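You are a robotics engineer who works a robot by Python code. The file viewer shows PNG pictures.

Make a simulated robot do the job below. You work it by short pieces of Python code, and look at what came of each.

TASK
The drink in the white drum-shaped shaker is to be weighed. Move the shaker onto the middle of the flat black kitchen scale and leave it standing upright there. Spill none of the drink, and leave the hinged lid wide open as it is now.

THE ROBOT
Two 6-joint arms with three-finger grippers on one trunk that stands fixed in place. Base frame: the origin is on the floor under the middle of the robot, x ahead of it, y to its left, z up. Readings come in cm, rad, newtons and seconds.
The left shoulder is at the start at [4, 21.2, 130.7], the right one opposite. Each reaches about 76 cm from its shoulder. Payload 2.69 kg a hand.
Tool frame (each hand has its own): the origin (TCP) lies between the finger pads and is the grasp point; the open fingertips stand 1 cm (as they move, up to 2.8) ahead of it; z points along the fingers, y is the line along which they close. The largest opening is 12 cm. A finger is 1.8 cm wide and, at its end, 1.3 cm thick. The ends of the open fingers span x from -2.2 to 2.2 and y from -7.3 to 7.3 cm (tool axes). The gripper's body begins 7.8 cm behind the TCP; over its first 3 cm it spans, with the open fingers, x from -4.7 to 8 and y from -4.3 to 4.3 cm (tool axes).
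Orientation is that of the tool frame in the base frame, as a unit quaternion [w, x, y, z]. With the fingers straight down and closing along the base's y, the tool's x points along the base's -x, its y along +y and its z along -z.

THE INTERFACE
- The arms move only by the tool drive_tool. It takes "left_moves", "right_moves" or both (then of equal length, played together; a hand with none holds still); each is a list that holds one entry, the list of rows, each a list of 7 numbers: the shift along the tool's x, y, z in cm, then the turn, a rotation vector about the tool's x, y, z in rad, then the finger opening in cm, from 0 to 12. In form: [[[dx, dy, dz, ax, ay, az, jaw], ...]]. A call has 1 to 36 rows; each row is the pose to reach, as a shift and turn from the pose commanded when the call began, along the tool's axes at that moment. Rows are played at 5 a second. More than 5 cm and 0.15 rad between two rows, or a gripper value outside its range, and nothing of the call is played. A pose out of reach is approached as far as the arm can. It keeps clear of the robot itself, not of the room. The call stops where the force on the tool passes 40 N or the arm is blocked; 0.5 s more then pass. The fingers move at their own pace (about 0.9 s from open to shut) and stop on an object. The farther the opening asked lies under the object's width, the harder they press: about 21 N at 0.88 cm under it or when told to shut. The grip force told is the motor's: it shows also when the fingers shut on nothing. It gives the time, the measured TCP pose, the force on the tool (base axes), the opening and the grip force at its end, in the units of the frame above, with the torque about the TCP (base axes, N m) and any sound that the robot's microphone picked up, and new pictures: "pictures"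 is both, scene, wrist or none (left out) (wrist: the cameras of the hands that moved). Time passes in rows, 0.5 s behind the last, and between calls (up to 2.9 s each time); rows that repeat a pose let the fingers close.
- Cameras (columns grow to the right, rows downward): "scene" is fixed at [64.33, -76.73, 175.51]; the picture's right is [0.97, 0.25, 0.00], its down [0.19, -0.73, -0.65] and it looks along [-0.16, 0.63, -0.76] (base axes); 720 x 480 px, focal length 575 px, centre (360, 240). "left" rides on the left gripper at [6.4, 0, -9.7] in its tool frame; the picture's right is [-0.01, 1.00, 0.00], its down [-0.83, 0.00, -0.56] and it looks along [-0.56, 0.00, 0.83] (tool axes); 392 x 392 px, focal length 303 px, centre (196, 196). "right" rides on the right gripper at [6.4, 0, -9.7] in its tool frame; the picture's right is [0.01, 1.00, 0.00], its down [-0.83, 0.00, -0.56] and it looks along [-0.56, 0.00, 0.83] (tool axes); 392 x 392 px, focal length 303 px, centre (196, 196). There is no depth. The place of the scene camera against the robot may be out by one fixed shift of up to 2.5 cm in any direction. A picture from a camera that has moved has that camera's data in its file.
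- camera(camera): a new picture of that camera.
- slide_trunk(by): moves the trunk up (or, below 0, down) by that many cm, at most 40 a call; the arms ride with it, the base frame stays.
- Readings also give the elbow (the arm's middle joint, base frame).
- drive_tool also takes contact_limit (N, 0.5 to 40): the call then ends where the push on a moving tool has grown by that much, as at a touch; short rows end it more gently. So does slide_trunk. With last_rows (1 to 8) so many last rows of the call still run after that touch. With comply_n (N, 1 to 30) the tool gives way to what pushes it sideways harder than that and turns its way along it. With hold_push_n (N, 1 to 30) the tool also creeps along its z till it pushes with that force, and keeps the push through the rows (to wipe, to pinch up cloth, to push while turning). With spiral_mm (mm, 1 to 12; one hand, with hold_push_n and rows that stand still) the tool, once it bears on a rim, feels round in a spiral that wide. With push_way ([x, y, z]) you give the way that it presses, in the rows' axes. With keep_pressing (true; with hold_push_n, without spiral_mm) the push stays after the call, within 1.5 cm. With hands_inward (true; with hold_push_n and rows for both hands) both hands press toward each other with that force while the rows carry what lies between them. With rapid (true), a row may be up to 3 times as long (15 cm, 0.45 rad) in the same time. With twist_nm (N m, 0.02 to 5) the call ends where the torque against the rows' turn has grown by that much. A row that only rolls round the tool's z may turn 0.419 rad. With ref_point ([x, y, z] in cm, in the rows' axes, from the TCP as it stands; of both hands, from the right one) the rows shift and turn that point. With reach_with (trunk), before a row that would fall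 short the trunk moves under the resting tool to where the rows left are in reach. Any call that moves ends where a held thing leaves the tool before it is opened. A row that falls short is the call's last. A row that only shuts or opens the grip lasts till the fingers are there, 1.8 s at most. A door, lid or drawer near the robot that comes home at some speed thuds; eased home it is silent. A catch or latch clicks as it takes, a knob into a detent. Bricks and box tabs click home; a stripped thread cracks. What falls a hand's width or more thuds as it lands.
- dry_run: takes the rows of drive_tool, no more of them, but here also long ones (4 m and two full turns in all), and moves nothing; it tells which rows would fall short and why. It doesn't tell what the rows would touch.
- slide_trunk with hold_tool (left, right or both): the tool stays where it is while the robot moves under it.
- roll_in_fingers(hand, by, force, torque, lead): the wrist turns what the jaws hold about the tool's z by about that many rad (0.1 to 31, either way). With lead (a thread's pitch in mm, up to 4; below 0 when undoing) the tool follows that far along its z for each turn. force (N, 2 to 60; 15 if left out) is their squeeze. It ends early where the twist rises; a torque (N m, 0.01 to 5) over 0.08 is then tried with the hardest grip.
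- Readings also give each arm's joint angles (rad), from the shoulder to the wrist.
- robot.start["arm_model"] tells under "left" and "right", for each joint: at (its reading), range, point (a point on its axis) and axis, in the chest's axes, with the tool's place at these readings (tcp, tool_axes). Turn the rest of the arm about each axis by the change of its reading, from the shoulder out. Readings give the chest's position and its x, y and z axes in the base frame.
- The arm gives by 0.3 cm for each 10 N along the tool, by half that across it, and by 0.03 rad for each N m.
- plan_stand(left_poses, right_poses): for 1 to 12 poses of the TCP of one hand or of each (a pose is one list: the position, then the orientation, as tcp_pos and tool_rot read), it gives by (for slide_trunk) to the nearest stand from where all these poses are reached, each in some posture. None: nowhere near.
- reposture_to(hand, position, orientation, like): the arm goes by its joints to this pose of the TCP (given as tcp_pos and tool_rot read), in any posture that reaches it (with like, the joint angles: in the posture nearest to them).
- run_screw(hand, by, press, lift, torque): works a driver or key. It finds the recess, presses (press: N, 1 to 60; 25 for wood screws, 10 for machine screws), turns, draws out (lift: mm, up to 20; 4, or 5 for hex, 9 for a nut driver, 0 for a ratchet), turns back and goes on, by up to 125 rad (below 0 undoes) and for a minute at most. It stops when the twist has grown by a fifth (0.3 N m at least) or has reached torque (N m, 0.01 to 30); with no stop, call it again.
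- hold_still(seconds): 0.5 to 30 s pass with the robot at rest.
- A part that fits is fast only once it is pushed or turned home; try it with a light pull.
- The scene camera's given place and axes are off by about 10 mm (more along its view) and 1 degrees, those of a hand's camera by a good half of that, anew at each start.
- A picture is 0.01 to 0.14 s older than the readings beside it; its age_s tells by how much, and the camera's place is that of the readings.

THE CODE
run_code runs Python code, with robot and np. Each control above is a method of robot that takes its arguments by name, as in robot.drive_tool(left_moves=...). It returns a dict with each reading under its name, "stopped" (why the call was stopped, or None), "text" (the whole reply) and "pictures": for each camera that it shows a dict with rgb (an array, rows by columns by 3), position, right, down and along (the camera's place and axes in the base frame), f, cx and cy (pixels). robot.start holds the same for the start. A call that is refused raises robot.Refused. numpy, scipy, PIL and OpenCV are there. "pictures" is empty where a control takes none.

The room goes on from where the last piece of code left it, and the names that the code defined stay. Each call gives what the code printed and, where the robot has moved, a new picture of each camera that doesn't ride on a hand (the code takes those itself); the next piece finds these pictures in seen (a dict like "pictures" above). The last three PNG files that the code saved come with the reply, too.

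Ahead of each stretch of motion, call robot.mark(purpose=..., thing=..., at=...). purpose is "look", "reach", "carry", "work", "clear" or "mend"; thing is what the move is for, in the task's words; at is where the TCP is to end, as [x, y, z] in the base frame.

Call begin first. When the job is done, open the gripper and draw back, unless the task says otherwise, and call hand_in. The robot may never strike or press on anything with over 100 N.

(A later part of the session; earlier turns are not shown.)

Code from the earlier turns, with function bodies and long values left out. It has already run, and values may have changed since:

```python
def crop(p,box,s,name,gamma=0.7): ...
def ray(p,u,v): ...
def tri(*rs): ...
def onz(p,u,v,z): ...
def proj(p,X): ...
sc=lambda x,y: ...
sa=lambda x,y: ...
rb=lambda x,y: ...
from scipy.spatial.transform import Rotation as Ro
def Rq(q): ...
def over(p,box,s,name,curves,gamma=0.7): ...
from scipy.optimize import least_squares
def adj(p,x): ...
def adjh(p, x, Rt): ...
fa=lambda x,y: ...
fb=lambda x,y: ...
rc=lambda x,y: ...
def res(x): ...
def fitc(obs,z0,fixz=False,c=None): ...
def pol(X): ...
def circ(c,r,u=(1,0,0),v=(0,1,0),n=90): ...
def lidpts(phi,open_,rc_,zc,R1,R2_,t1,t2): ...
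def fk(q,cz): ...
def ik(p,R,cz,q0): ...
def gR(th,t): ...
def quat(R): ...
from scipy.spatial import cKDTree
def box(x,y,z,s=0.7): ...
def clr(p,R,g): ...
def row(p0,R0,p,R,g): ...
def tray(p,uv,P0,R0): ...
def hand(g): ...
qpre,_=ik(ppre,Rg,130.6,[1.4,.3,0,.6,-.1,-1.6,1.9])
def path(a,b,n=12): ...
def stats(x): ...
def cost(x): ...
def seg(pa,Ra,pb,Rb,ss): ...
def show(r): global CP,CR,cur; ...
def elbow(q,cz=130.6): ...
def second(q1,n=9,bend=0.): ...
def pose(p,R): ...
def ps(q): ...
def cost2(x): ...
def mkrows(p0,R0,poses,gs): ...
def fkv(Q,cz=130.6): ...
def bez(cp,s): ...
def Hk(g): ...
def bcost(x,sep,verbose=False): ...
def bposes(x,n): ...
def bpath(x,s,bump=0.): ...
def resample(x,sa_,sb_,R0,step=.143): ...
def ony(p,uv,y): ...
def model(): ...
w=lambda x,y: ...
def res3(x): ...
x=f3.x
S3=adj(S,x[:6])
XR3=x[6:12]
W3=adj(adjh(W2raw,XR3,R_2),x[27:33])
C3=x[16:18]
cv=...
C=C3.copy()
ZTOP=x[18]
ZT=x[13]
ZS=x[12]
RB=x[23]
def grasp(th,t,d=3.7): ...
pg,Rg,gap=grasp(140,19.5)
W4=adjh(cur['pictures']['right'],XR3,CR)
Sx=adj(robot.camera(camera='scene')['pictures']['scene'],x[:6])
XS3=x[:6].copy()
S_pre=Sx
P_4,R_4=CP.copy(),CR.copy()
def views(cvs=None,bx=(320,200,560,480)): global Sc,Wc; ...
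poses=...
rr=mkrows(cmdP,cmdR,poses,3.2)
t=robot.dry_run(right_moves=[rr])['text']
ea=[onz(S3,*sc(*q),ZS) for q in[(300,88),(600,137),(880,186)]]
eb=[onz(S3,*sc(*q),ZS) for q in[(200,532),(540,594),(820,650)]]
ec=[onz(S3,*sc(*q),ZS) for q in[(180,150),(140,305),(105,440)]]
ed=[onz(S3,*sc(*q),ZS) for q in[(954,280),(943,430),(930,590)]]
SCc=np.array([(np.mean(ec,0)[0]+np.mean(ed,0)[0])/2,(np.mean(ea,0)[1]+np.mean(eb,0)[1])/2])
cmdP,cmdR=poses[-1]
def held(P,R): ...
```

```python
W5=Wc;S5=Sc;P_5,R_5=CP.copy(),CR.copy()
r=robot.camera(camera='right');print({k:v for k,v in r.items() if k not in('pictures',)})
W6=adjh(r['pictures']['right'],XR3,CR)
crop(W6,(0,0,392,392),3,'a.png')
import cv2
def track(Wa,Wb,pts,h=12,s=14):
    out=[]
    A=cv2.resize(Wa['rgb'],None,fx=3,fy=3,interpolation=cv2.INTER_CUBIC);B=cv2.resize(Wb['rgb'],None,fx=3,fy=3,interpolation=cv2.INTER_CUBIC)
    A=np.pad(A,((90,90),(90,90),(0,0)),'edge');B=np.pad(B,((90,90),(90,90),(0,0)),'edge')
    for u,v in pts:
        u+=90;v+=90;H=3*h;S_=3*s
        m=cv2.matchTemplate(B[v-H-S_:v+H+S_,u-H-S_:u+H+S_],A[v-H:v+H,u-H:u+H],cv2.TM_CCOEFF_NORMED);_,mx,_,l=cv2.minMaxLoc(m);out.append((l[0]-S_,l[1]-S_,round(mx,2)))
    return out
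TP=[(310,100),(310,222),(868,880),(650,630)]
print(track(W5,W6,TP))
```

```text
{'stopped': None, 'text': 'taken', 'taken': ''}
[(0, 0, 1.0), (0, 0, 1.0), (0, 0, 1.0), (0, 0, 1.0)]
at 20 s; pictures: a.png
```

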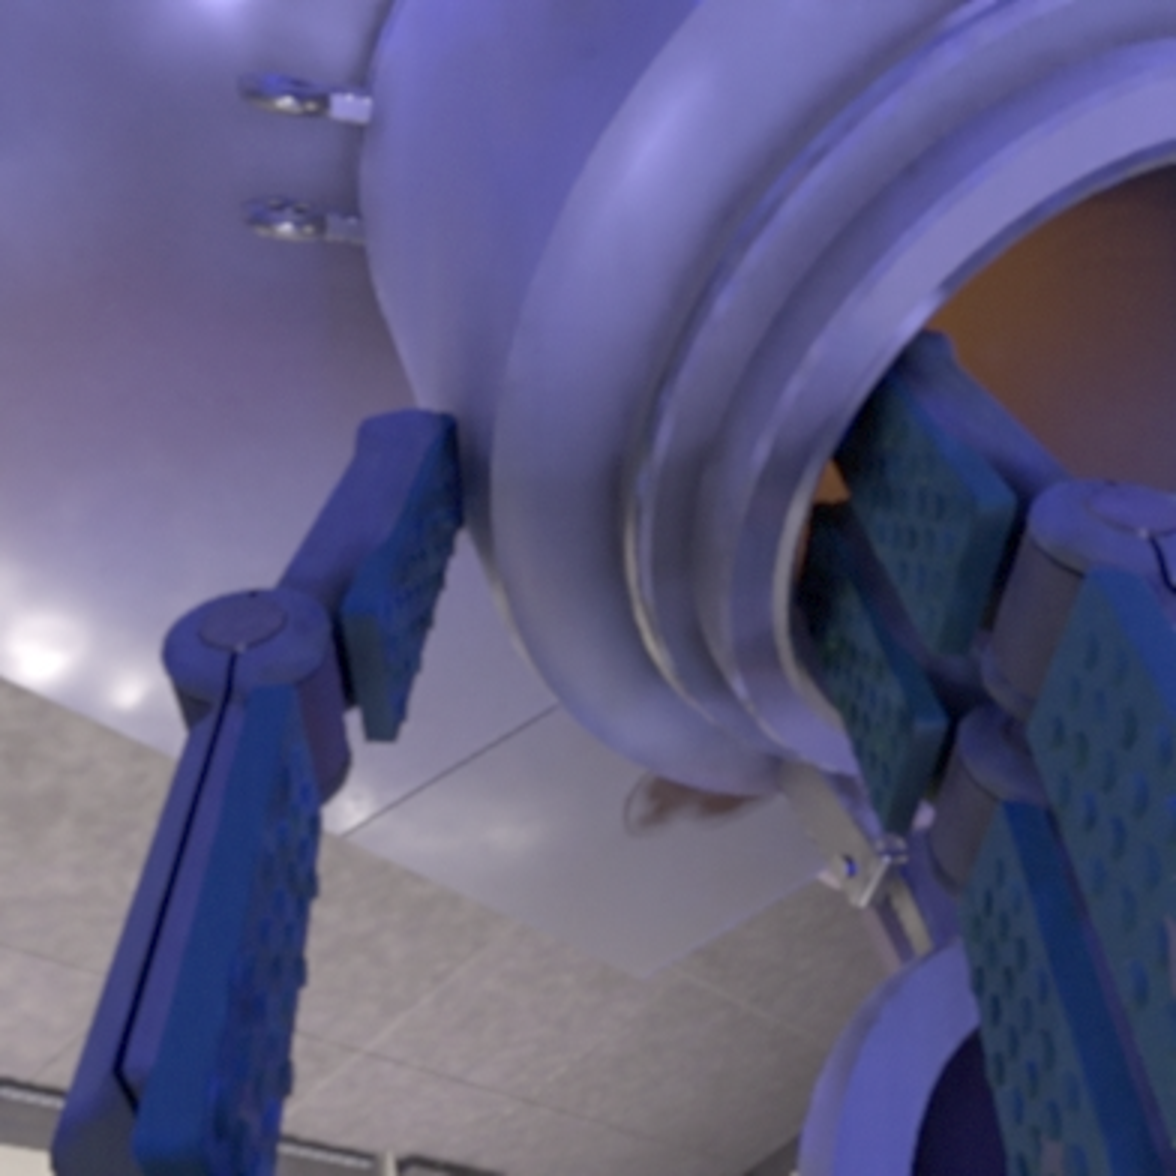

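```python
sb=lambda x,y:(320+x/4,200+y/4)
def oncyl(p,uv,r):
    o,d=ray(p,*uv);v=o[:2]-C;a=d[:2]@d[:2];b=v@d[:2];return o+d*(-b-np.sqrt(b*b-a*(v@v-r*r)))/a
def snap(X,p,uv):
    o,d=ray(p,*uv);return o+d*((X-o)@d)
F=[]
for a,b,c in[((379,108),(343,144),(350,107)),((372,206),(332,265),(343,229))]:
    F.append((snap(onz(W3,*w(*a),101.5),W4,w(*b)),'w',w(*c)))
for a,b,c in[((787,645),(878,930),(850,868)),((797,673),(893,972),(863,905))]:
    X,e=tri(ray(W3,*w(*a)),ray(W4,*w(*b)));print(X,e,pol(X));F.append((snap(X,W4,w(*b)),'w',w(*c)))
X,e=tri(ray(W3,*w(1058,50)),ray(S_pre,*sb(680,635)));print(X,e);F.append((snap(X,S_pre,sb(680,635)),'s',sb(643,508)))
O=np.r_[C,ZT]
circs=[('s',[sb(*q) for q in[(308,600),(330,668),(400,728),(490,749),(580,722),(637,660),(650,590),(625,520),(560,465),(500,446)]],ZTOP-.1,4.41),
 ('w',[w(*q) for q in[(1170,167),(1060,210),(960,292),(870,400),(812,510),(790,610),(805,685)]],ZTOP-.1,4.43),
 ('s',[sb(*q) for q in[(340,780),(420,822),(500,833),(590,808),(670,745)]],115.18,6.14)]
sil2=[('s',sb(*q)) for q in[(186,780),(192,860),(738,810),(705,900)]]+[('w',w(*q)) for q in[(385,320),(410,390)]]
def fitpose(F,circs,sil2,cam,x0):
    def r(x):
        R=Ro.from_rotvec(x[3:]).as_matrix();t=x[:3];o=[]
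        for X,k,uv in F:o+=list((proj(cam[k],R@(X-O)+t)[0]-uv)/1.0)
        for k,uvs,z,rad in circs:
            for uv in uvs:
                oo,d=tray(cam[k],uv,t,R);q=oo+d*(z-ZT-oo[2])/d[2];o.append((np.hypot(*q[:2])-rad)/.1)
        for k,uv in sil2:
            oo,d=tray(cam[k],uv,t,R);o.append((abs(oo[0]*d[1]-oo[1]*d[0])/np.hypot(*d[:2])-RB)/.1)
        return np.array(o)
    return least_squares(r,x0)
f=fitpose(F,circs,sil2,{'s':S5,'w':W6},np.r_[O+[-1.8,1.4,4],0,0,0]);print(f.x[:3],np.degrees(f.x[3:]),f.fun)
Ob,OR=f.x[:3],Ro.from_rotvec(f.x[3:]).as_matrix();print('axis',OR[:,2],'lowest',(Ob+circ([0,0,0],7.9)@OR.T)[:,2].min())
def objcv(Ob,OR):return [((X-O)@OR.T+Ob,c) for X,c in cv[:3]+[(circ(np.r_[C,ZT+.6],RB),'lime')]]
over(W6,(0,0,392,392),3,'a.png',objcv(Ob,OR));over(S5,(320,200,560,480),4,'b.png',objcv(Ob,OR))
tipB=OR.T@(P_5+R_5@[0,-2.55,2.15]-Ob);print('outer tip r, depth',np.hypot(*tipB[:2]),ZTOP-ZT-tipB[2])
for xx in(-2.2,2.2):print('inner tip depth',ZTOP-ZT-(OR.T@(P_5+R_5@[xx,2.55,2.15]-Ob))[2])
```

```text
[ 59.02 -48.   117.56] [0.03, 0.03] (np.float64(6.44), 202, np.float64(117.6))
[ 58.77 -48.37 118.  ] [0.02, 0.02] (np.float64(6.81), 204, np.float64(118.0))
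[ 69.04 -42.3  116.69] [0.02, 0.02]
[ 63.88 -43.73 103.57] [ 2.08 -1.75  1.59] [-0.22  0.49 -0.71 -0.14 -0.36  0.52 -0.34  1.02  0.51 -0.86  0.48  1.34
  1.13  1.    0.2   0.14  0.44  0.82  0.34 -0.04 -0.36  0.27 -0.38 -0.7
 -0.51  0.15  0.85 -1.7  -0.95 -0.61 -1.59 -1.21  0.67  0.94 -0.07 -0.08
  0.02  0.45]
axis [-0.03 -0.04  1.  ] lowest 103.1999533854757
outer tip r, depth 8.19060621886389 3.0459114317970535
inner tip depth 1.3507559030797296
inner tip depth 1.5563811696349301
at 20 s; pictures: a.png, b.png
```

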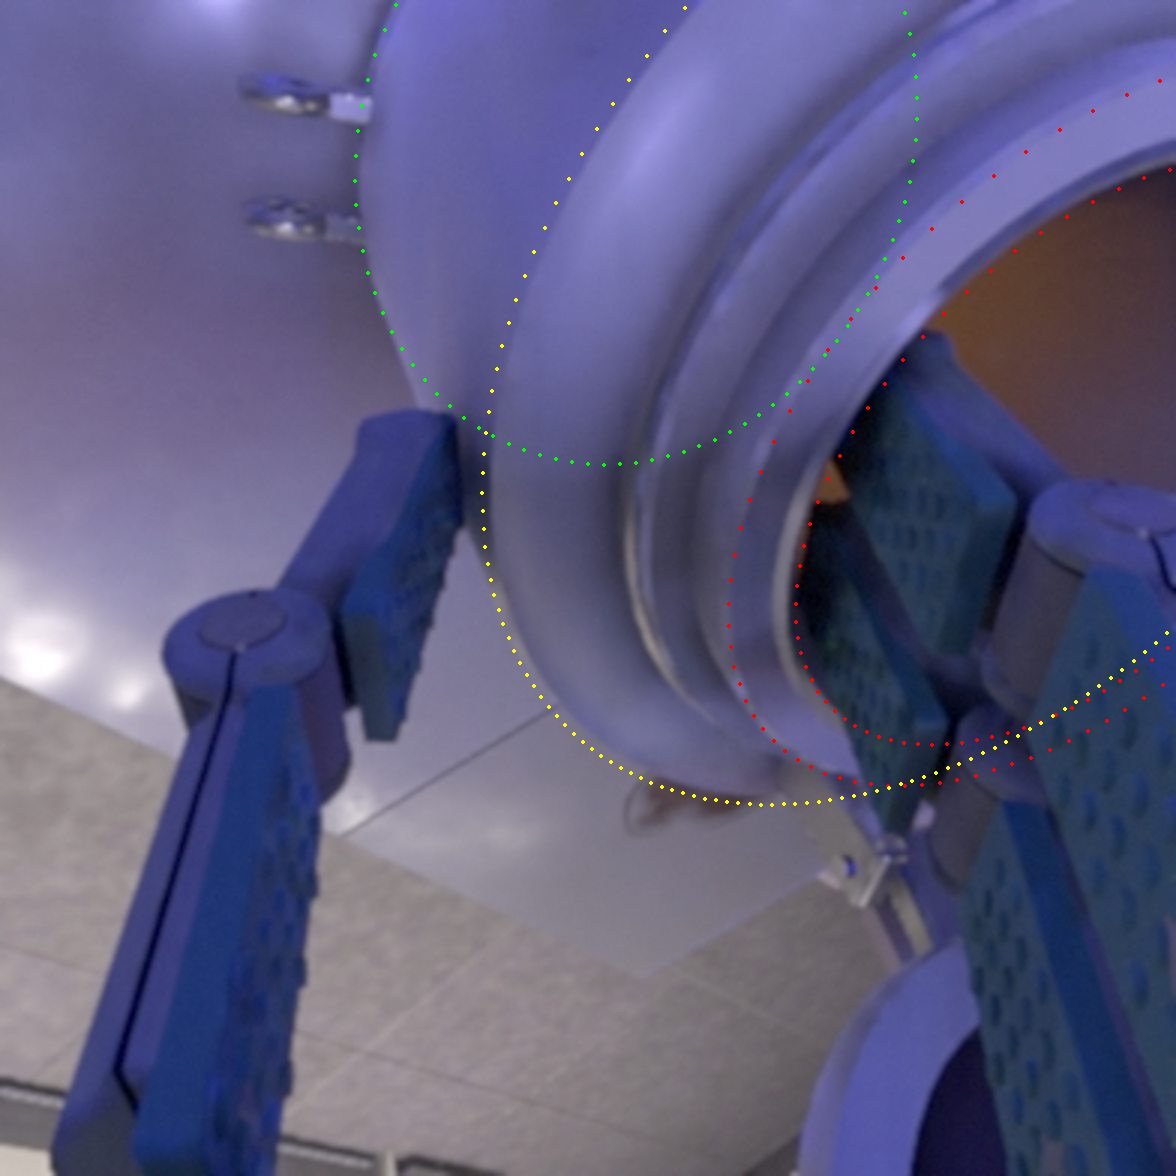

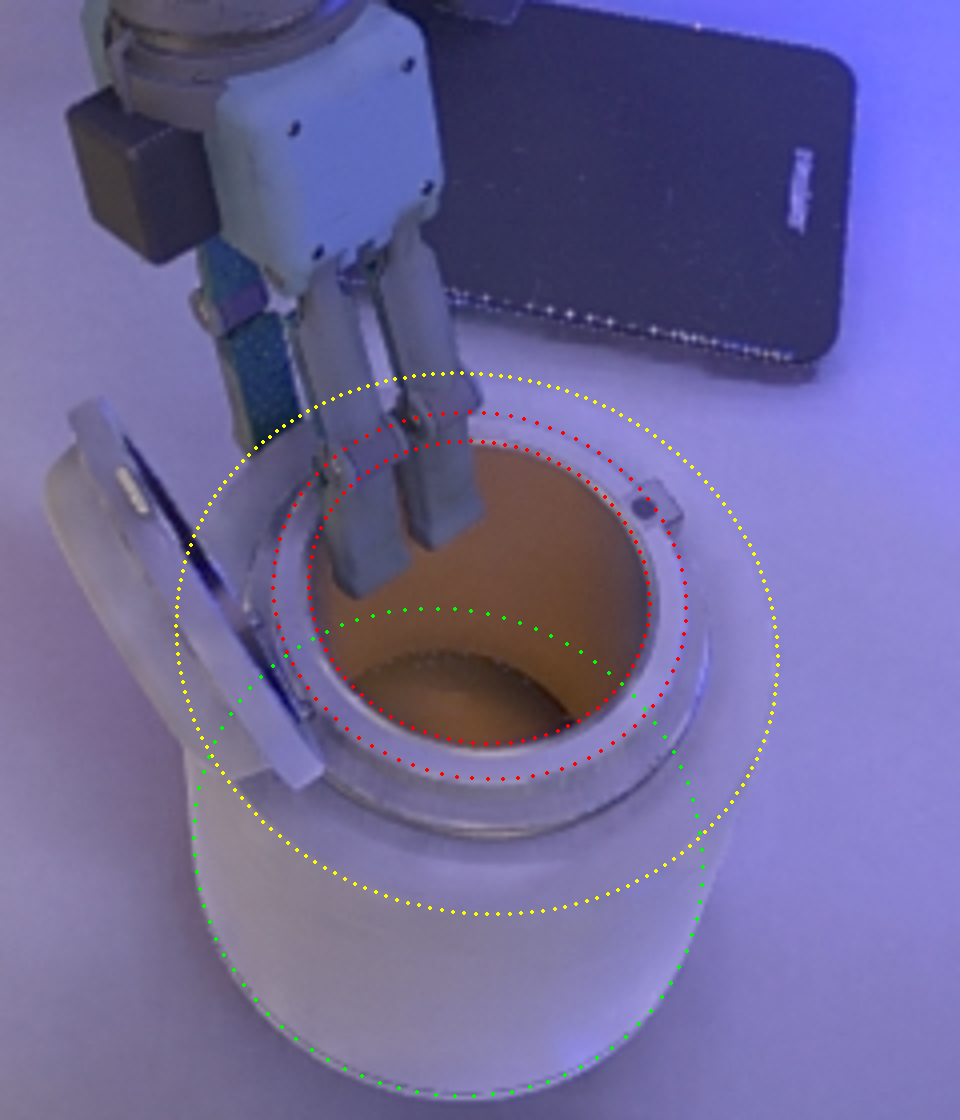

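```python
show(robot.hold_still(seconds=0.5))
W7=adjh(robot.camera(camera='right')['pictures']['right'],XR3,CR);print(track(W5,W7,TP))
```

```text
time_s: 20.7
left_tcp_pos: [55.33, 21.12, 104.81]
left_tool_rot: [-0.001, 0.0, 1.0, 0.002]
left_force: [-0.3, 0.0, -0.2]
left_mean force: [-0.06, -0.2, 0.03]
left_moment: [-0.02, 0.03, 0.02]
left_finger_gap: 12.0
left_finger_force: 0.1
left_joint angles: [1.147, 0.0, 0.0, 0.784, 0.0, -1.929, 0.0]
left_elbow: [31.8, 21.48, 120.97]
right_tcp_pos: [58.5, -40.18, 120.27]
right_tool_rot: [0.152, 0.894, 0.416, 0.071]
right_force: [-1.5, 0.3, -8.6]
right_mean force: [-0.14, -0.01, -9.64]
right_moment: [0.35, 0.33, -0.03]
right_finger_gap: 5.09
right_finger_force: 21.4
right_joint angles: [1.452, 0.293, 0.0, 0.712, -0.103, -1.857, 1.941]
right_elbow: [32.25, -29.45, 130.12]
trunk travel left (down, up): [-43.3, 6.5]
chest position: [0.18, -0.22, 130.68]
chest axes: [[1.0, 0.0, -0.0019], [0.0, 1.0, 0.0011], [0.0019, -0.0011, 1.0]]
[(0, 0, 0.97), (0, 0, 0.93), (0, 0, 0.94), (0, 0, 0.99)]
at 21 s; pictures: scene
```

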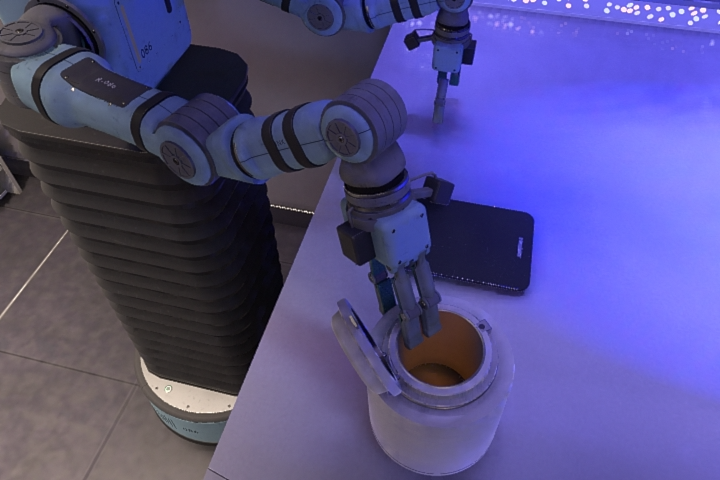

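```python
ob_t=R_5.T@(Ob-P_5);or_t=R_5.T@OR
b0=cmdP+cmdR@ob_t;print(b0,CP+CR@ob_t,(CR@or_t)[:,2])
b1=np.r_[SCc,b0[2]+0.2];n=26;poses=[]
for k in range(1,n+1):
    u=k/n;s=(1-np.cos(np.pi*u))/2
    R=Ro.from_rotvec([0,0,np.radians(22)*s]).as_matrix()@cmdR
    b=b0+(b1-b0)*s+[0,0,.3*np.sin(np.pi*s)];poses.append((b-R@ob_t,R))
q=np.array(cur['right_joint angles'])
for p,R in poses[::5]:q,e=ik(p,R,130.6,q);print(p,q,round(e,2))
rr=mkrows(cmdP,cmdR,poses,3.2);t=robot.dry_run(right_moves=[rr])['text'];print(t);assert t.startswith('every')
robot.mark(purpose='carry',thing='white drum-shaped shaker',at=[float(v) for v in poses[-1][0]-[0,0,2.2]])
show(robot.drive_tool(right_moves=[rr],pictures='wrist'));cmdP,cmdR=poses[-1]
views(objcv(CP+CR@ob_t,CR@or_t)+[(circ(np.r_[SCc,ZS],RB),'white')],(330,70,570,320));print(track(W5,Wc,TP),CP+CR@ob_t,(CR@or_t)[:,2])
```

```text
[ 64.11 -43.97 104.04] [ 64.17 -43.94 103.76] [-0.05 -0.02  1.  ]
[ 58.39 -40.07 120.54] [ 1.46  0.29  0.    0.7  -0.11 -1.85  1.94] 0.0
[ 58.24 -36.44 120.67] [ 1.4   0.23  0.    0.85 -0.11 -1.94  1.94] 0.0
[ 57.97 -28.91 120.89] [ 1.37  0.09  0.    0.93 -0.15 -2.01  1.96] 0.76
[ 57.72 -20.15 120.92] [ 1.38 -0.1   0.    0.92 -0.22 -2.01  1.98] 1.41
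[ 57.59 -13.27 120.8 ] [ 1.37 -0.24  0.    0.93 -0.26 -2.01  2.  ] 0.88
[ 57.55 -10.67 120.73] [ 1.36 -0.29  0.    0.94 -0.27 -2.01  2.01] 0.43
right hand would fall short: row 10, 11, 12, 13, 14, 15, 16, 17, 18, 19, 20, 21, 22, 23, 24, 25, 26 (row 10: joint 5 at its end (1 is at the shoulder); short by 1.5 cm and 0.017 rad; the last pose is in reach with the trunk moved by 5.0 cm; with reach_with the robot looks for a place from which the rows are in reach)
Traceback (most recent call last):
  File "code36", line 11, in <module>
    rr=mkrows(cmdP,cmdR,poses,3.2);t=robot.dry_run(right_moves=[rr])['text'];print(t);assert t.startswith('every')
                                                                                             ~~~~~~~~~~~~^^^^^^^^^
AssertionError
at 21 s; pictures: scene
```

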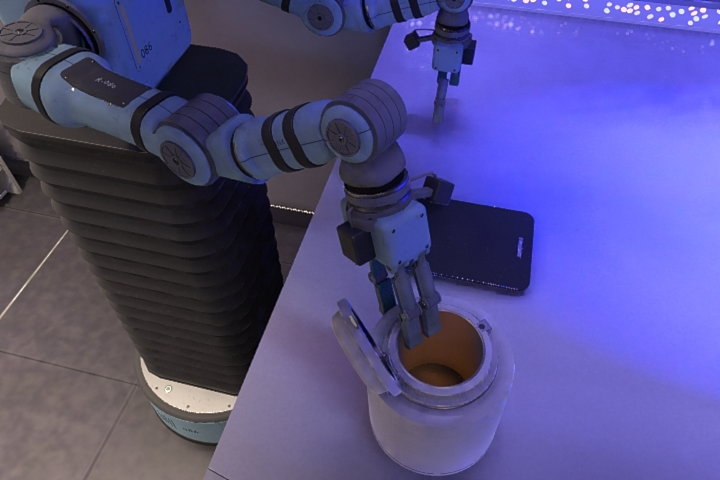

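```python
def carry(yaw,bulge,n=26):
    out=[]
    for k in range(1,n+1):
        u=k/n;s=(1-np.cos(np.pi*u))/2
        R=Ro.from_rotvec([0,0,np.radians(yaw)*s]).as_matrix()@gR(140,19.5-1.1*s)[0]
        b=b0+(b1-b0)*s+np.array([bulge,0,.25])*4*s*(1-s);out.append((b-R@ob_t,R))
    return out
for yaw,bulge in[(6,1.8),(10,2.0),(13,2.2)]:
    poses=carry(yaw,bulge);q=np.array(cur['right_joint angles'])
    for p,R in poses[::5]+[(poses[-1][0]-[0,0,2.4],poses[-1][1]),(poses[-1][0]-[0,0,2.4]-5*poses[-1][1][:,2],poses[-1][1])]:q,e=ik(p,R,130.6,q);print(p,q,round(e,2))
    print(yaw,(poses[-1][1]@or_t)[:,2],robot.dry_run(right_moves=[mkrows(cmdP,cmdR,poses,3.2)])['text'])
```

```text
[ 58.42 -40.06 120.54] [ 1.46  0.29  0.    0.69 -0.11 -1.84  1.94] 0.0
[ 59.19 -36.26 120.68] [ 1.46  0.21  0.    0.71 -0.14 -1.87  1.99] 0.0
[ 60.1  -28.34 120.89] [ 1.46  0.06  0.    0.72 -0.19 -1.9   2.09] 0.0
[ 60.   -19.1  120.97] [ 1.48 -0.13  0.    0.69 -0.25 -1.92  2.21] 0.0
[ 59.03 -11.81 120.91] [ 1.5  -0.27  0.    0.63 -0.28 -1.91  2.32] 0.0
[ 58.46  -9.05 120.86] [ 1.52 -0.32  0.    0.59 -0.29 -1.9   2.36] 0.0
[ 58.46  -9.05 118.46] [ 1.43 -0.33  0.    0.68 -0.31 -1.9   2.35] 0.0
[ 57.15  -8.17 123.21] [ 1.53 -0.35  0.    0.66 -0.3  -1.99  2.36] 0.0
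6 [-0.03 -0.04  1.  ] every row is in reach
[ 58.42 -40.06 120.54] [ 1.46  0.29  0.    0.69 -0.11 -1.84  1.94] 0.0
[ 59.24 -36.31 120.68] [ 1.46  0.22  0.    0.71 -0.13 -1.86  1.98] 0.0
[ 60.2  -28.49 120.89] [ 1.46  0.06  0.    0.72 -0.18 -1.9   2.06] 0.0
[ 60.03 -19.38 120.97] [ 1.46 -0.12  0.    0.73 -0.23 -1.93  2.15] 0.0
[ 58.91 -12.18 120.91] [ 1.46 -0.26  0.    0.72 -0.27 -1.94  2.23] 0.0
[ 58.26  -9.47 120.86] [ 1.47 -0.31  0.    0.71 -0.29 -1.94  2.27] 0.0
[ 58.26  -9.47 118.46] [ 1.39 -0.32  0.    0.77 -0.31 -1.93  2.26] 0.0
[ 56.9   -8.68 123.21] [ 1.51 -0.33  0.    0.72 -0.29 -2.01  2.27] 0.28
10 [-0.03 -0.04  1.  ] every row is in reach
[ 58.43 -40.06 120.54] [ 1.46  0.29  0.    0.69 -0.11 -1.84  1.94] 0.0
[ 59.31 -36.35 120.68] [ 1.47  0.22  0.    0.7  -0.13 -1.86  1.97] 0.0
[ 60.32 -28.61 120.89] [ 1.47  0.07  0.    0.72 -0.17 -1.89  2.04] 0.0
[ 60.1  -19.59 120.97] [ 1.46 -0.11  0.    0.74 -0.22 -1.93  2.11] 0.0
[ 58.85 -12.47 120.91] [ 1.44 -0.25  0.    0.77 -0.27 -1.96  2.17] 0.0
[ 58.14  -9.78 120.86] [ 1.44 -0.31  0.    0.77 -0.28 -1.97  2.2 ] 0.0
[ 58.14  -9.78 118.46] [ 1.36 -0.31  0.    0.84 -0.31 -1.95  2.19] 0.0
[ 56.73  -9.07 123.21] [ 1.51 -0.32  0.    0.73 -0.28 -2.01  2.22] 0.64
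13 [-0.02 -0.04  1.  ] every row is in reach
at 21 s; pictures: scene
```

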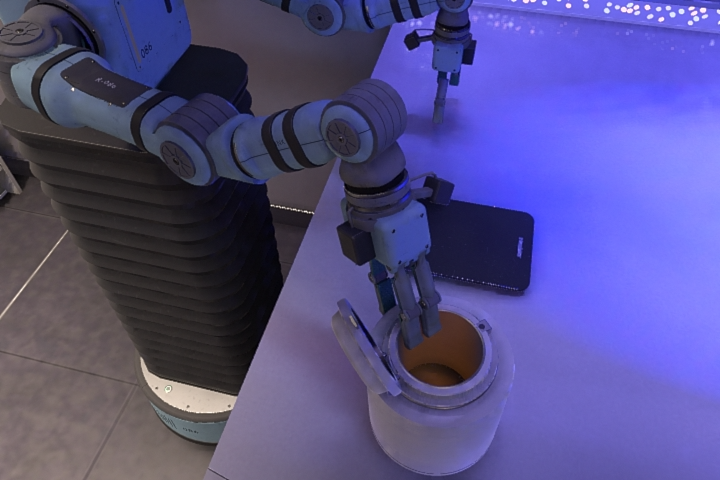

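```python
poses=carry(8,1.8);rr=mkrows(cmdP,cmdR,poses,3.2);t=robot.dry_run(right_moves=[rr])['text'];assert t.startswith('every')
robot.mark(purpose='carry',thing='white drum-shaped shaker',at=[float(v) for v in poses[-1][0]-[0,0,2.4]])
show(robot.drive_tool(right_moves=[rr],pictures='wrist'));cmdP,cmdR=poses[-1]
views(objcv(CP+CR@ob_t,CR@or_t)+[(circ(np.r_[SCc,ZS],RB),'white')],(330,70,570,320));print(track(W5,Wc,TP),CP+CR@ob_t,(CR@or_t)[:,2])
```

```text
time_s: 27.0
left_tcp_pos: [55.38, 21.18, 104.74]
left_tool_rot: [-0.001, 0.0, 1.0, 0.001]
left_force: [0.4, -0.1, 0.2]
left_moment: [-0.01, 0.01, 0.01]
left_finger_gap: 12.0
left_finger_force: 0.0
left_joint angles: [1.145, 0.0, 0.0, 0.784, 0.0, -1.929, 0.0]
left_elbow: [31.8, 21.48, 120.97]
right_tcp_pos: [58.26, -9.4, 120.77]
right_tool_rot: [0.138, 0.864, 0.478, 0.078]
right_force: [0.5, -0.2, -10.0]
right_moment: [0.31, 0.53, 0.01]
right_finger_gap: 5.09
right_finger_force: 20.9
right_joint angles: [1.463, -0.319, 0.0, 0.714, -0.297, -1.951, 2.302]
right_elbow: [31.97, -11.79, 130.6]
right joints allow a turn about the tool's z of: [0.698, -5.236]
trunk travel left (down, up): [-43.3, 6.5]
chest position: [0.21, -0.02, 130.59]
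chest axes: [[1.0, 0.0, -0.0019], [0.0, 1.0, 0.0002], [0.0019, -0.0002, 1.0]]
[(22, 42, 0.34), (-3, -1, 0.56), (-1, -7, 0.62), (0, -2, 0.92)] [ 64.16 -12.13 104.13] [-0.03 -0.04  1.  ]
at 27 s; pictures: scene, a.png, b.png
```

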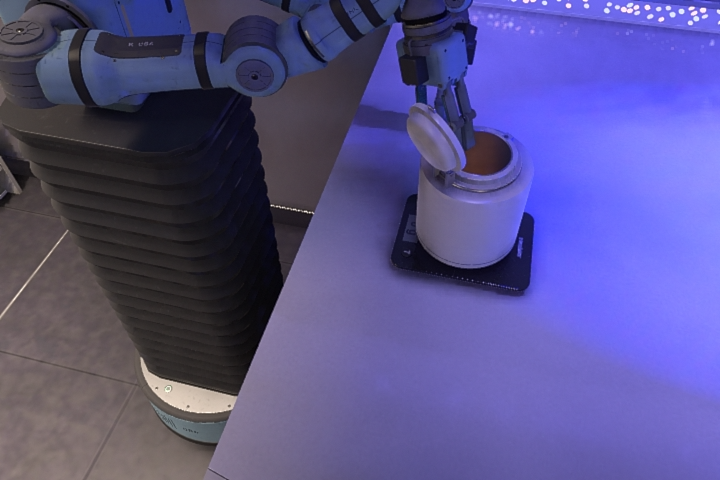

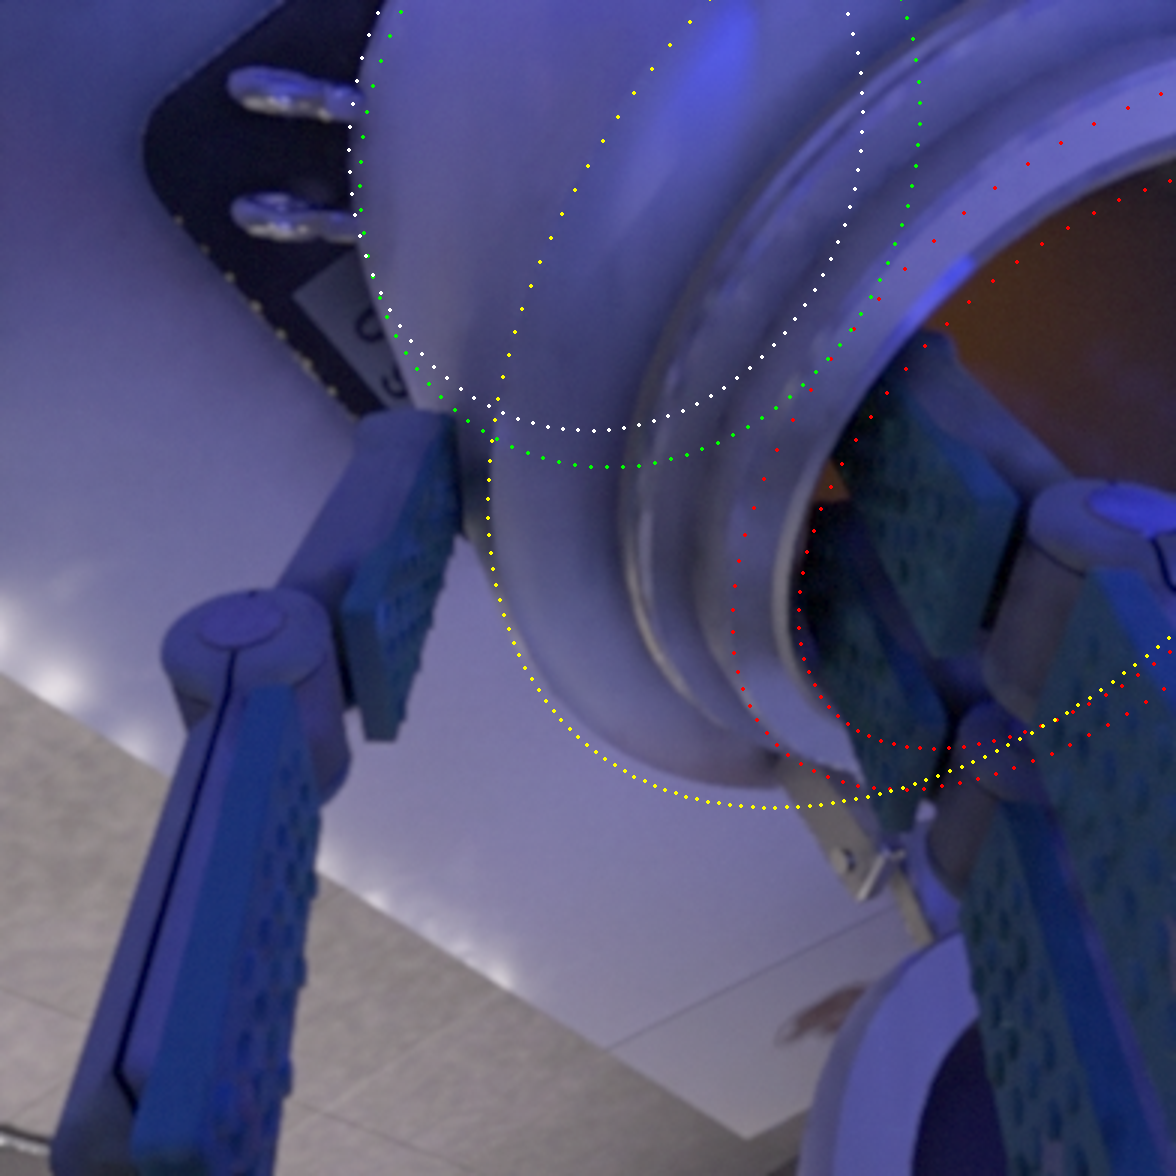

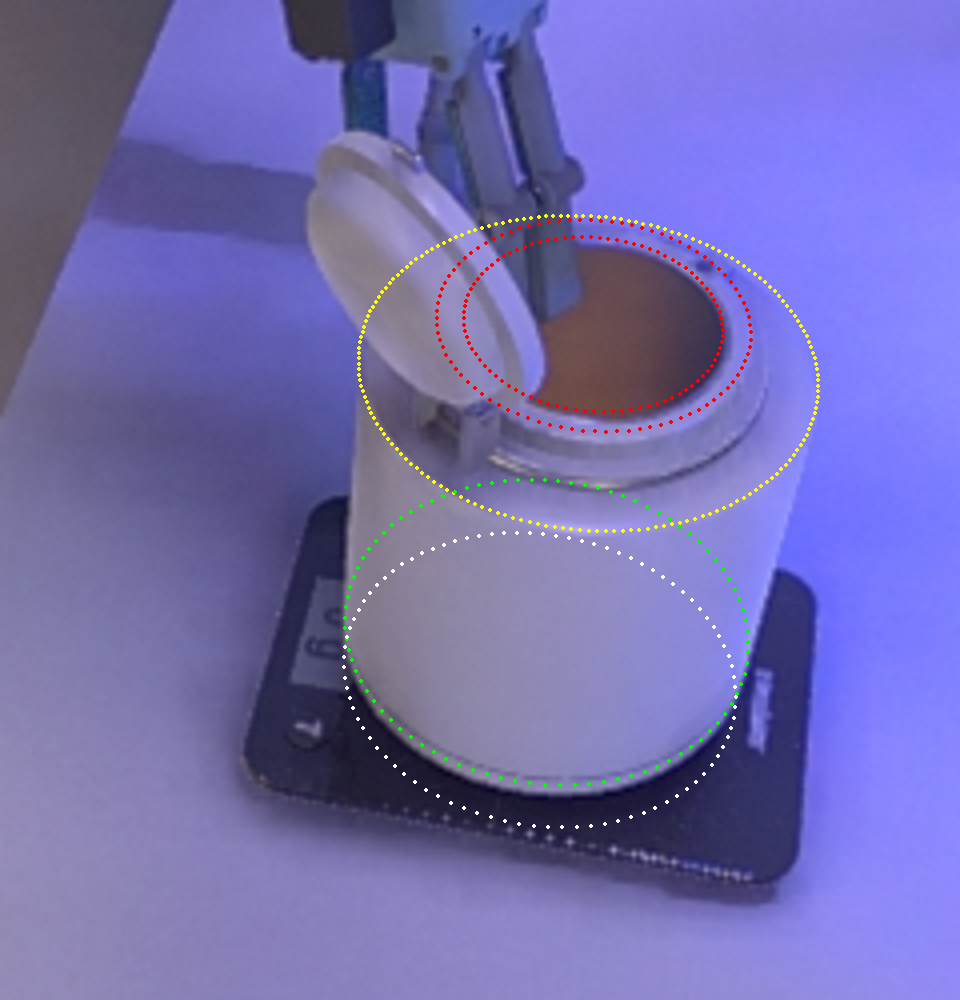

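```python
bc=cmdP+cmdR@ob_t;ax=(cmdR@or_t)[:,2];rv=np.cross(ax,[0,0,1.]);print(bc,np.degrees(rv))
bt=np.r_[SCc+[.2,.1],ZS];poses=[]
for s,l in[(.12,0),(.32,0),(.52,.05),(.68,.2),(.8,.45),(.89,.7),(.95,.9),(1,1),(1.05,1),(1.1,1),(1.15,1),(1.2,1)]:
    R=Ro.from_rotvec(rv*l).as_matrix()@cmdR;b=bc+(bt-bc)*np.array([min(1,s/.7),min(1,s/.7),s]);poses.append((b-R@ob_t,R))
rr=mkrows(cmdP,cmdR,poses,3.2);t=robot.dry_run(right_moves=[rr])['text'];print(t,ik(*poses[-1],130.6,cur['right_joint angles']));assert t.startswith('every')
robot.mark(purpose='carry',thing='white drum-shaped shaker',at=[float(v) for v in poses[7][0]])
show(robot.drive_tool(right_moves=[rr],pictures='wrist',contact_limit=8));cmdP,cmdR=poses[-1]
views(objcv(np.r_[SCc,ZS],np.eye(3)),(330,70,570,320));print(CP+CR@ob_t,(CR@or_t)[:,2],cmdP)
```

```text
[ 64.27 -12.05 104.24] [-2.17  1.58  0.  ]
every row is in reach (array([ 1.55, -0.33,  0.  ,  0.4 , -0.29, -1.77,  2.37]), np.float64(1.4144286528742732e-10))
time_s: 29.7
left_tcp_pos: [55.35, 21.2, 104.75]
left_tool_rot: [-0.001, 0.0, 1.0, 0.001]
left_force: [0.3, 0.0, -0.5]
left_moment: [-0.02, -0.02, 0.01]
left_finger_gap: 12.0
left_finger_force: 0.0
left_joint angles: [1.145, 0.0, 0.0, 0.784, 0.0, -1.929, 0.0]
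left_elbow: [31.8, 21.48, 120.97]
right_tcp_pos: [58.85, -8.63, 118.58]
right_tool_rot: [0.148, 0.862, 0.481, 0.058]
right_force: [0.8, -0.6, -7.6]
right_moment: [0.25, 0.49, 0.04]
right_finger_gap: 5.04
right_finger_force: 20.7
right_joint angles: [1.51, -0.339, 0.0, 0.51, -0.304, -1.838, 2.353]
right_elbow: [31.57, -11.69, 131.63]
right joints allow a turn about the tool's z of: [0.524, -5.236]
trunk travel left (down, up): [-43.3, 6.4]
chest position: [0.18, -0.0, 130.59]
chest axes: [[1.0, 0.0, -0.0017], [0.0, 1.0, 0.0001], [0.0017, -0.0001, 1.0]]
stopped in row 11 (right hand): the force on the tool changed by as much as was asked; the commanded pose now lies on the row's line, as far along as the tool got
[ 64.32 -11.99 101.91] [-0. -0.  1.] [ 59.01  -8.53 117.89]
at 30 s; pictures: scene, a.png, b.png
```

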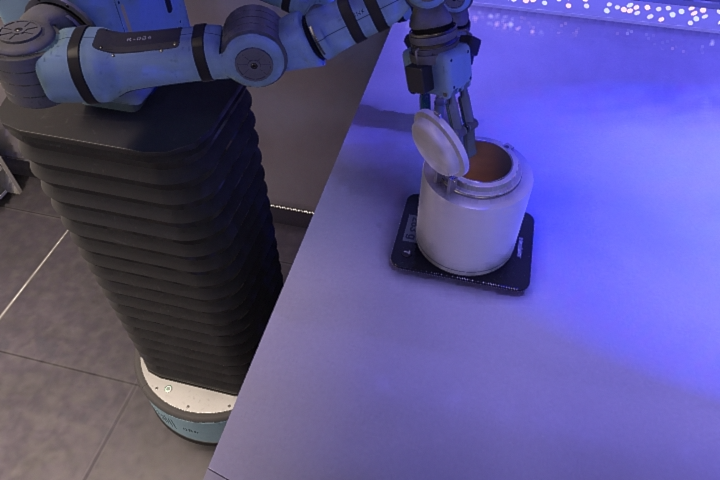

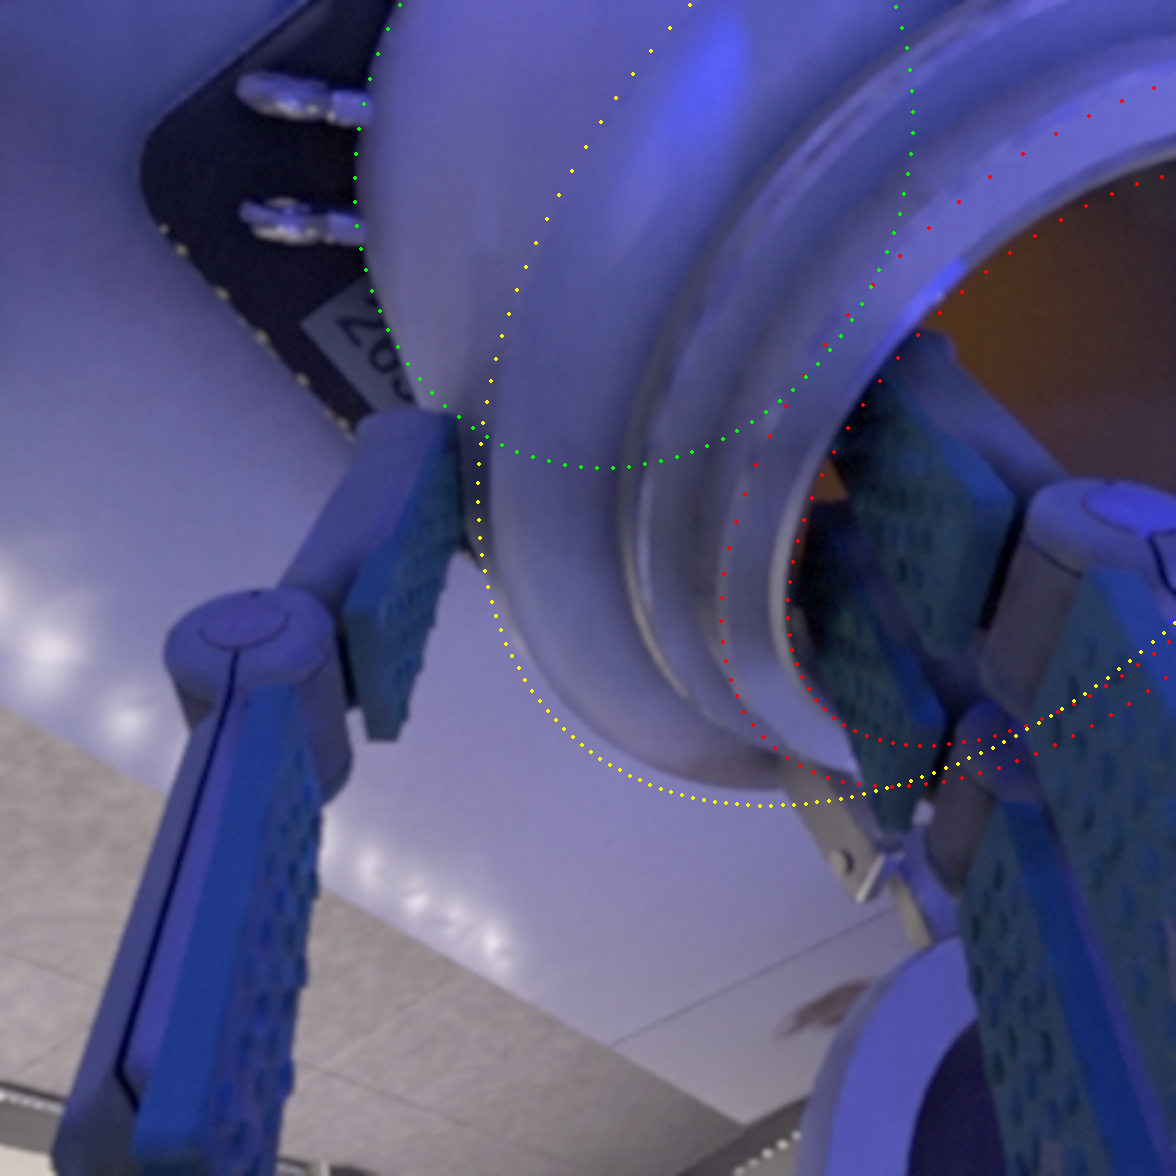

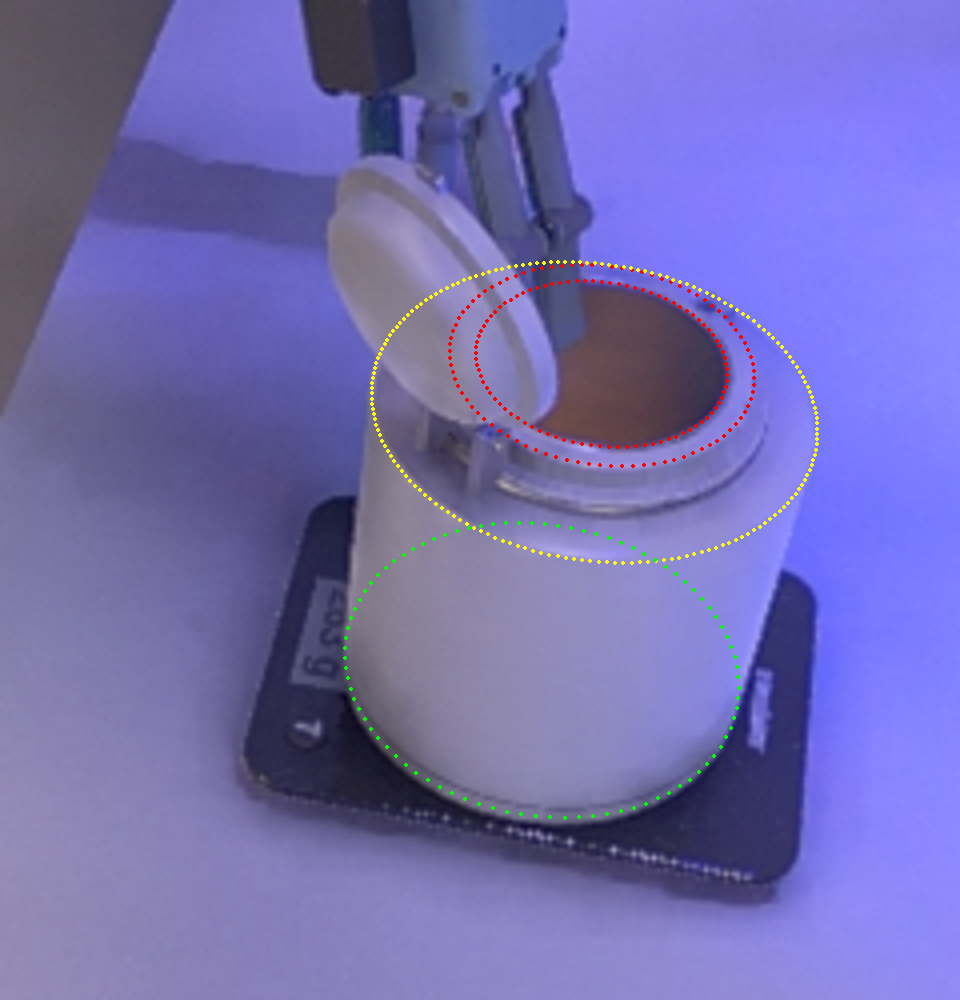

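```python
Of=np.r_[(CP+CR@ob_t)[:2],ZS];Rf=CR@or_t;yaw=np.arctan2(Rf[1,0],Rf[0,0]);Rf=Ro.from_rotvec([0,0,yaw]).as_matrix();print(Of,np.degrees(yaw))
lid2=(np.vstack([np.vstack(lidpts(np.radians(219),np.radians(14),7.2,123.7,5.4*k,4.8*k,0.8,2.3)) for k in(1,.8,.6,.4,.2)])-O)@Rf.T+Of
body2=(np.vstack([circ(np.r_[C,z],RB) for z in np.arange(100,114.8,.5)]+[circ(np.r_[C,ZTOP],r) for r in(4.4,4.9,5.4)])-O)@Rf.T+Of
TL,TB=cKDTree(lid2),cKDTree(body2)
pa=CP-[0,0,.25];pb=pa-4.4*CR[:,2]+0.3*CR[:,1]
qb,e=ik(pb,CR,130.6,cur['right_joint angles']);print(qb,e)
qe=np.array([1.02,-.32,0,1.55,.25,-1.8,2.2]);pe,Re=fk(qe,130.6);print(pe,Re[:,2])
poses=[(CP-[0,0,.15],CR),(pa,CR),(pa,CR),(pa,CR),(pa+(pb-pa)*.15,CR),(pa+(pb-pa)*.55,CR),(pb,CR)];gs=[3.2,4.6,5.6,7,7.5,7.5,7.5]
for s in[.08,.2,.34,.5,.65,.8,.92,1]:
    q=qb+(qe-qb)*s;q[0]+=.08*4*s*(1-s);p,R=fk(q,130.6);poses.append((p,R));gs.append(7.5+4.5*max(0,s-.5)*2)
q=np.array(cur['right_joint angles'])
for (p,R),g in zip(poses,gs):q,e=ik(p,R,130.6,q);print(p,q,round(e,2),round(g,1),np.array(clr(p,R,max(g,5))))
rr=mkrows(CP,CR,poses,gs);print(np.linalg.norm(np.diff(np.array(rr)[:,3:6],axis=0),axis=1),robot.dry_run(right_moves=[rr])['text'])
```

```text
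[ 64.32 -11.99 101.73] 9.55030019572231
[ 1.69 -0.34  0.    0.3  -0.24 -1.8   2.39] 1.793339829268787e-14
[ 56.66   0.6  123.05] [ 0.57  0.52 -0.64]
[ 58.85  -8.63 118.43] [ 1.53 -0.33  0.    0.45 -0.29 -1.8   2.36] 0.0 3.2 [  2.7   0.1 114.5]
[ 58.85  -8.63 118.33] [ 1.53 -0.33  0.    0.45 -0.29 -1.8   2.36] 0.0 4.6 [  2.6   0.1 114.4]
[ 58.85  -8.63 118.33] [ 1.53 -0.33  0.    0.45 -0.29 -1.8   2.36] 0.0 5.6 [  2.6   0.2 114.3]
[ 58.85  -8.63 118.33] [ 1.53 -0.33  0.    0.45 -0.29 -1.8   2.36] 0.0 7 [  2.6   0.8 114.3]
[ 58.73  -8.52 118.97] [ 1.55 -0.33  0.    0.44 -0.29 -1.81  2.36] 0.0 7.5 [  3.    1.1 114.9]
[ 58.4   -8.23 120.68] [ 1.6  -0.34  0.    0.4  -0.27 -1.82  2.37] 0.0 7.5 [  3.4   1.2 116.6]
[ 58.03  -7.9  122.6 ] [ 1.69 -0.34  0.    0.3  -0.24 -1.8   2.39] 0.0 7.5 [  3.5   2.8 118.5]
[ 58.86  -6.66 123.5 ] [ 1.66 -0.34  0.    0.4  -0.2  -1.8   2.37] 0.0 7.5 [  5.3   3.8 119.4]
[ 59.81  -4.95 124.64] [ 1.61 -0.34  0.    0.55 -0.14 -1.8   2.35] 0.0 7.5 [  6.9   4.7 120.4]
[ 60.44  -3.22 125.57] [ 1.53 -0.33  0.    0.72 -0.07 -1.8   2.32] 0.0 7.5 [  7.5   5.5 121.2]
[ 60.56  -1.63 126.05] [ 1.43 -0.33  0.    0.92  0.01 -1.8   2.29] 0.0 7.5 [  7.7   6.2 121.6]
[ 60.09  -0.53 125.86] [ 1.33 -0.33  0.    1.11  0.08 -1.8   2.27] 0.0 8.8 [  7.4   6.9 121.4]
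[ 59.03   0.19 125.04] [ 1.2  -0.32  0.    1.3   0.15 -1.8   2.24] 0.0 10.2 [  6.7   7.  120.6]
[ 57.75   0.51 123.96] [ 1.1  -0.32  0.    1.45  0.21 -1.8   2.22] 0.0 11.3 [  6.2   6.6 119.6]
[ 56.66   0.6  123.05] [ 1.02 -0.32  0.    1.55  0.25 -1.8   2.2 ] 0.0 12.0 [  6.2   6.3 118.7]
[0.   0.   0.   0.   0.   0.   0.09 0.13 0.14 0.15 0.13 0.12 0.09 0.05] every row is in reach
at 30 s; pictures: scene
```

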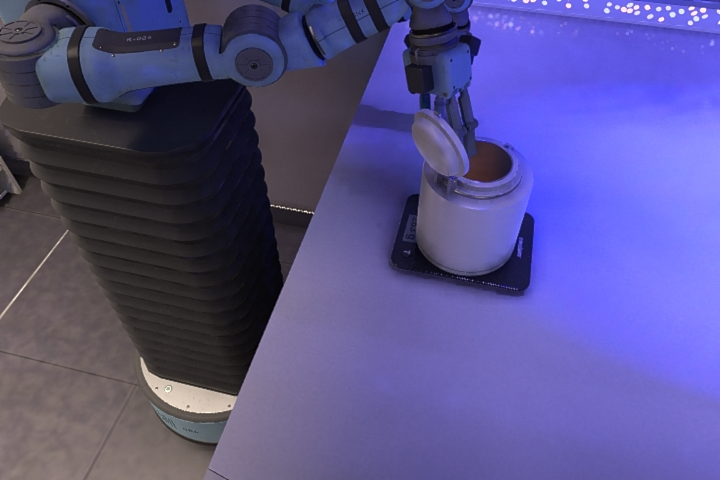

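```python
robot.mark(purpose='clear',thing='white drum-shaped shaker',at=[float(v) for v in pa])
rr=mkrows(CP,CR,[(CP-[0,0,.12],CR),(CP-[0,0,.22],CR),(pa,CR),(pa,CR),(pa,CR)],[3.2,4.4,5.2,6.4,7.5])
show(robot.drive_tool(right_moves=[rr],pictures='wrist'))
views(objcv(np.r_[SCc,ZS],np.eye(3)),(330,70,570,320))
```

```text
time_s: 31.5
left_tcp_pos: [55.28, 21.21, 104.84]
left_tool_rot: [0.0, 0.0, 1.0, 0.001]
left_force: [-0.4, 0.4, 0.1]
left_mean force: [-0.02, -0.02, 0.02]
left_moment: [-0.02, 0.02, 0.0]
left_finger_gap: 12.0
left_finger_force: 0.1
left_joint angles: [1.145, 0.0, 0.0, 0.784, 0.0, -1.929, 0.0]
left_elbow: [31.8, 21.48, 120.97]
right_tcp_pos: [58.93, -8.46, 118.29]
right_tool_rot: [0.148, 0.861, 0.483, 0.058]
right_force: [0.2, -0.2, -0.2]
right_mean force: [0.05, -0.05, 0.17]
right_moment: [0.01, 0.02, -0.02]
right_finger_gap: 7.5
right_finger_force: 0.1
right_joint angles: [1.527, -0.333, 0.0, 0.452, -0.291, -1.799, 2.358]
right_elbow: [31.8, -11.52, 132.31]
right joints allow a turn about the tool's z of: [0.524, -5.236]
trunk travel left (down, up): [-43.3, 6.4]
chest position: [-0.01, -0.04, 130.76]
chest axes: [[1.0, 0.0, -0.0003], [0.0, 1.0, -0.0001], [0.0003, 0.0001, 1.0]]
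at 32 s; pictures: scene, a.png, b.png
```

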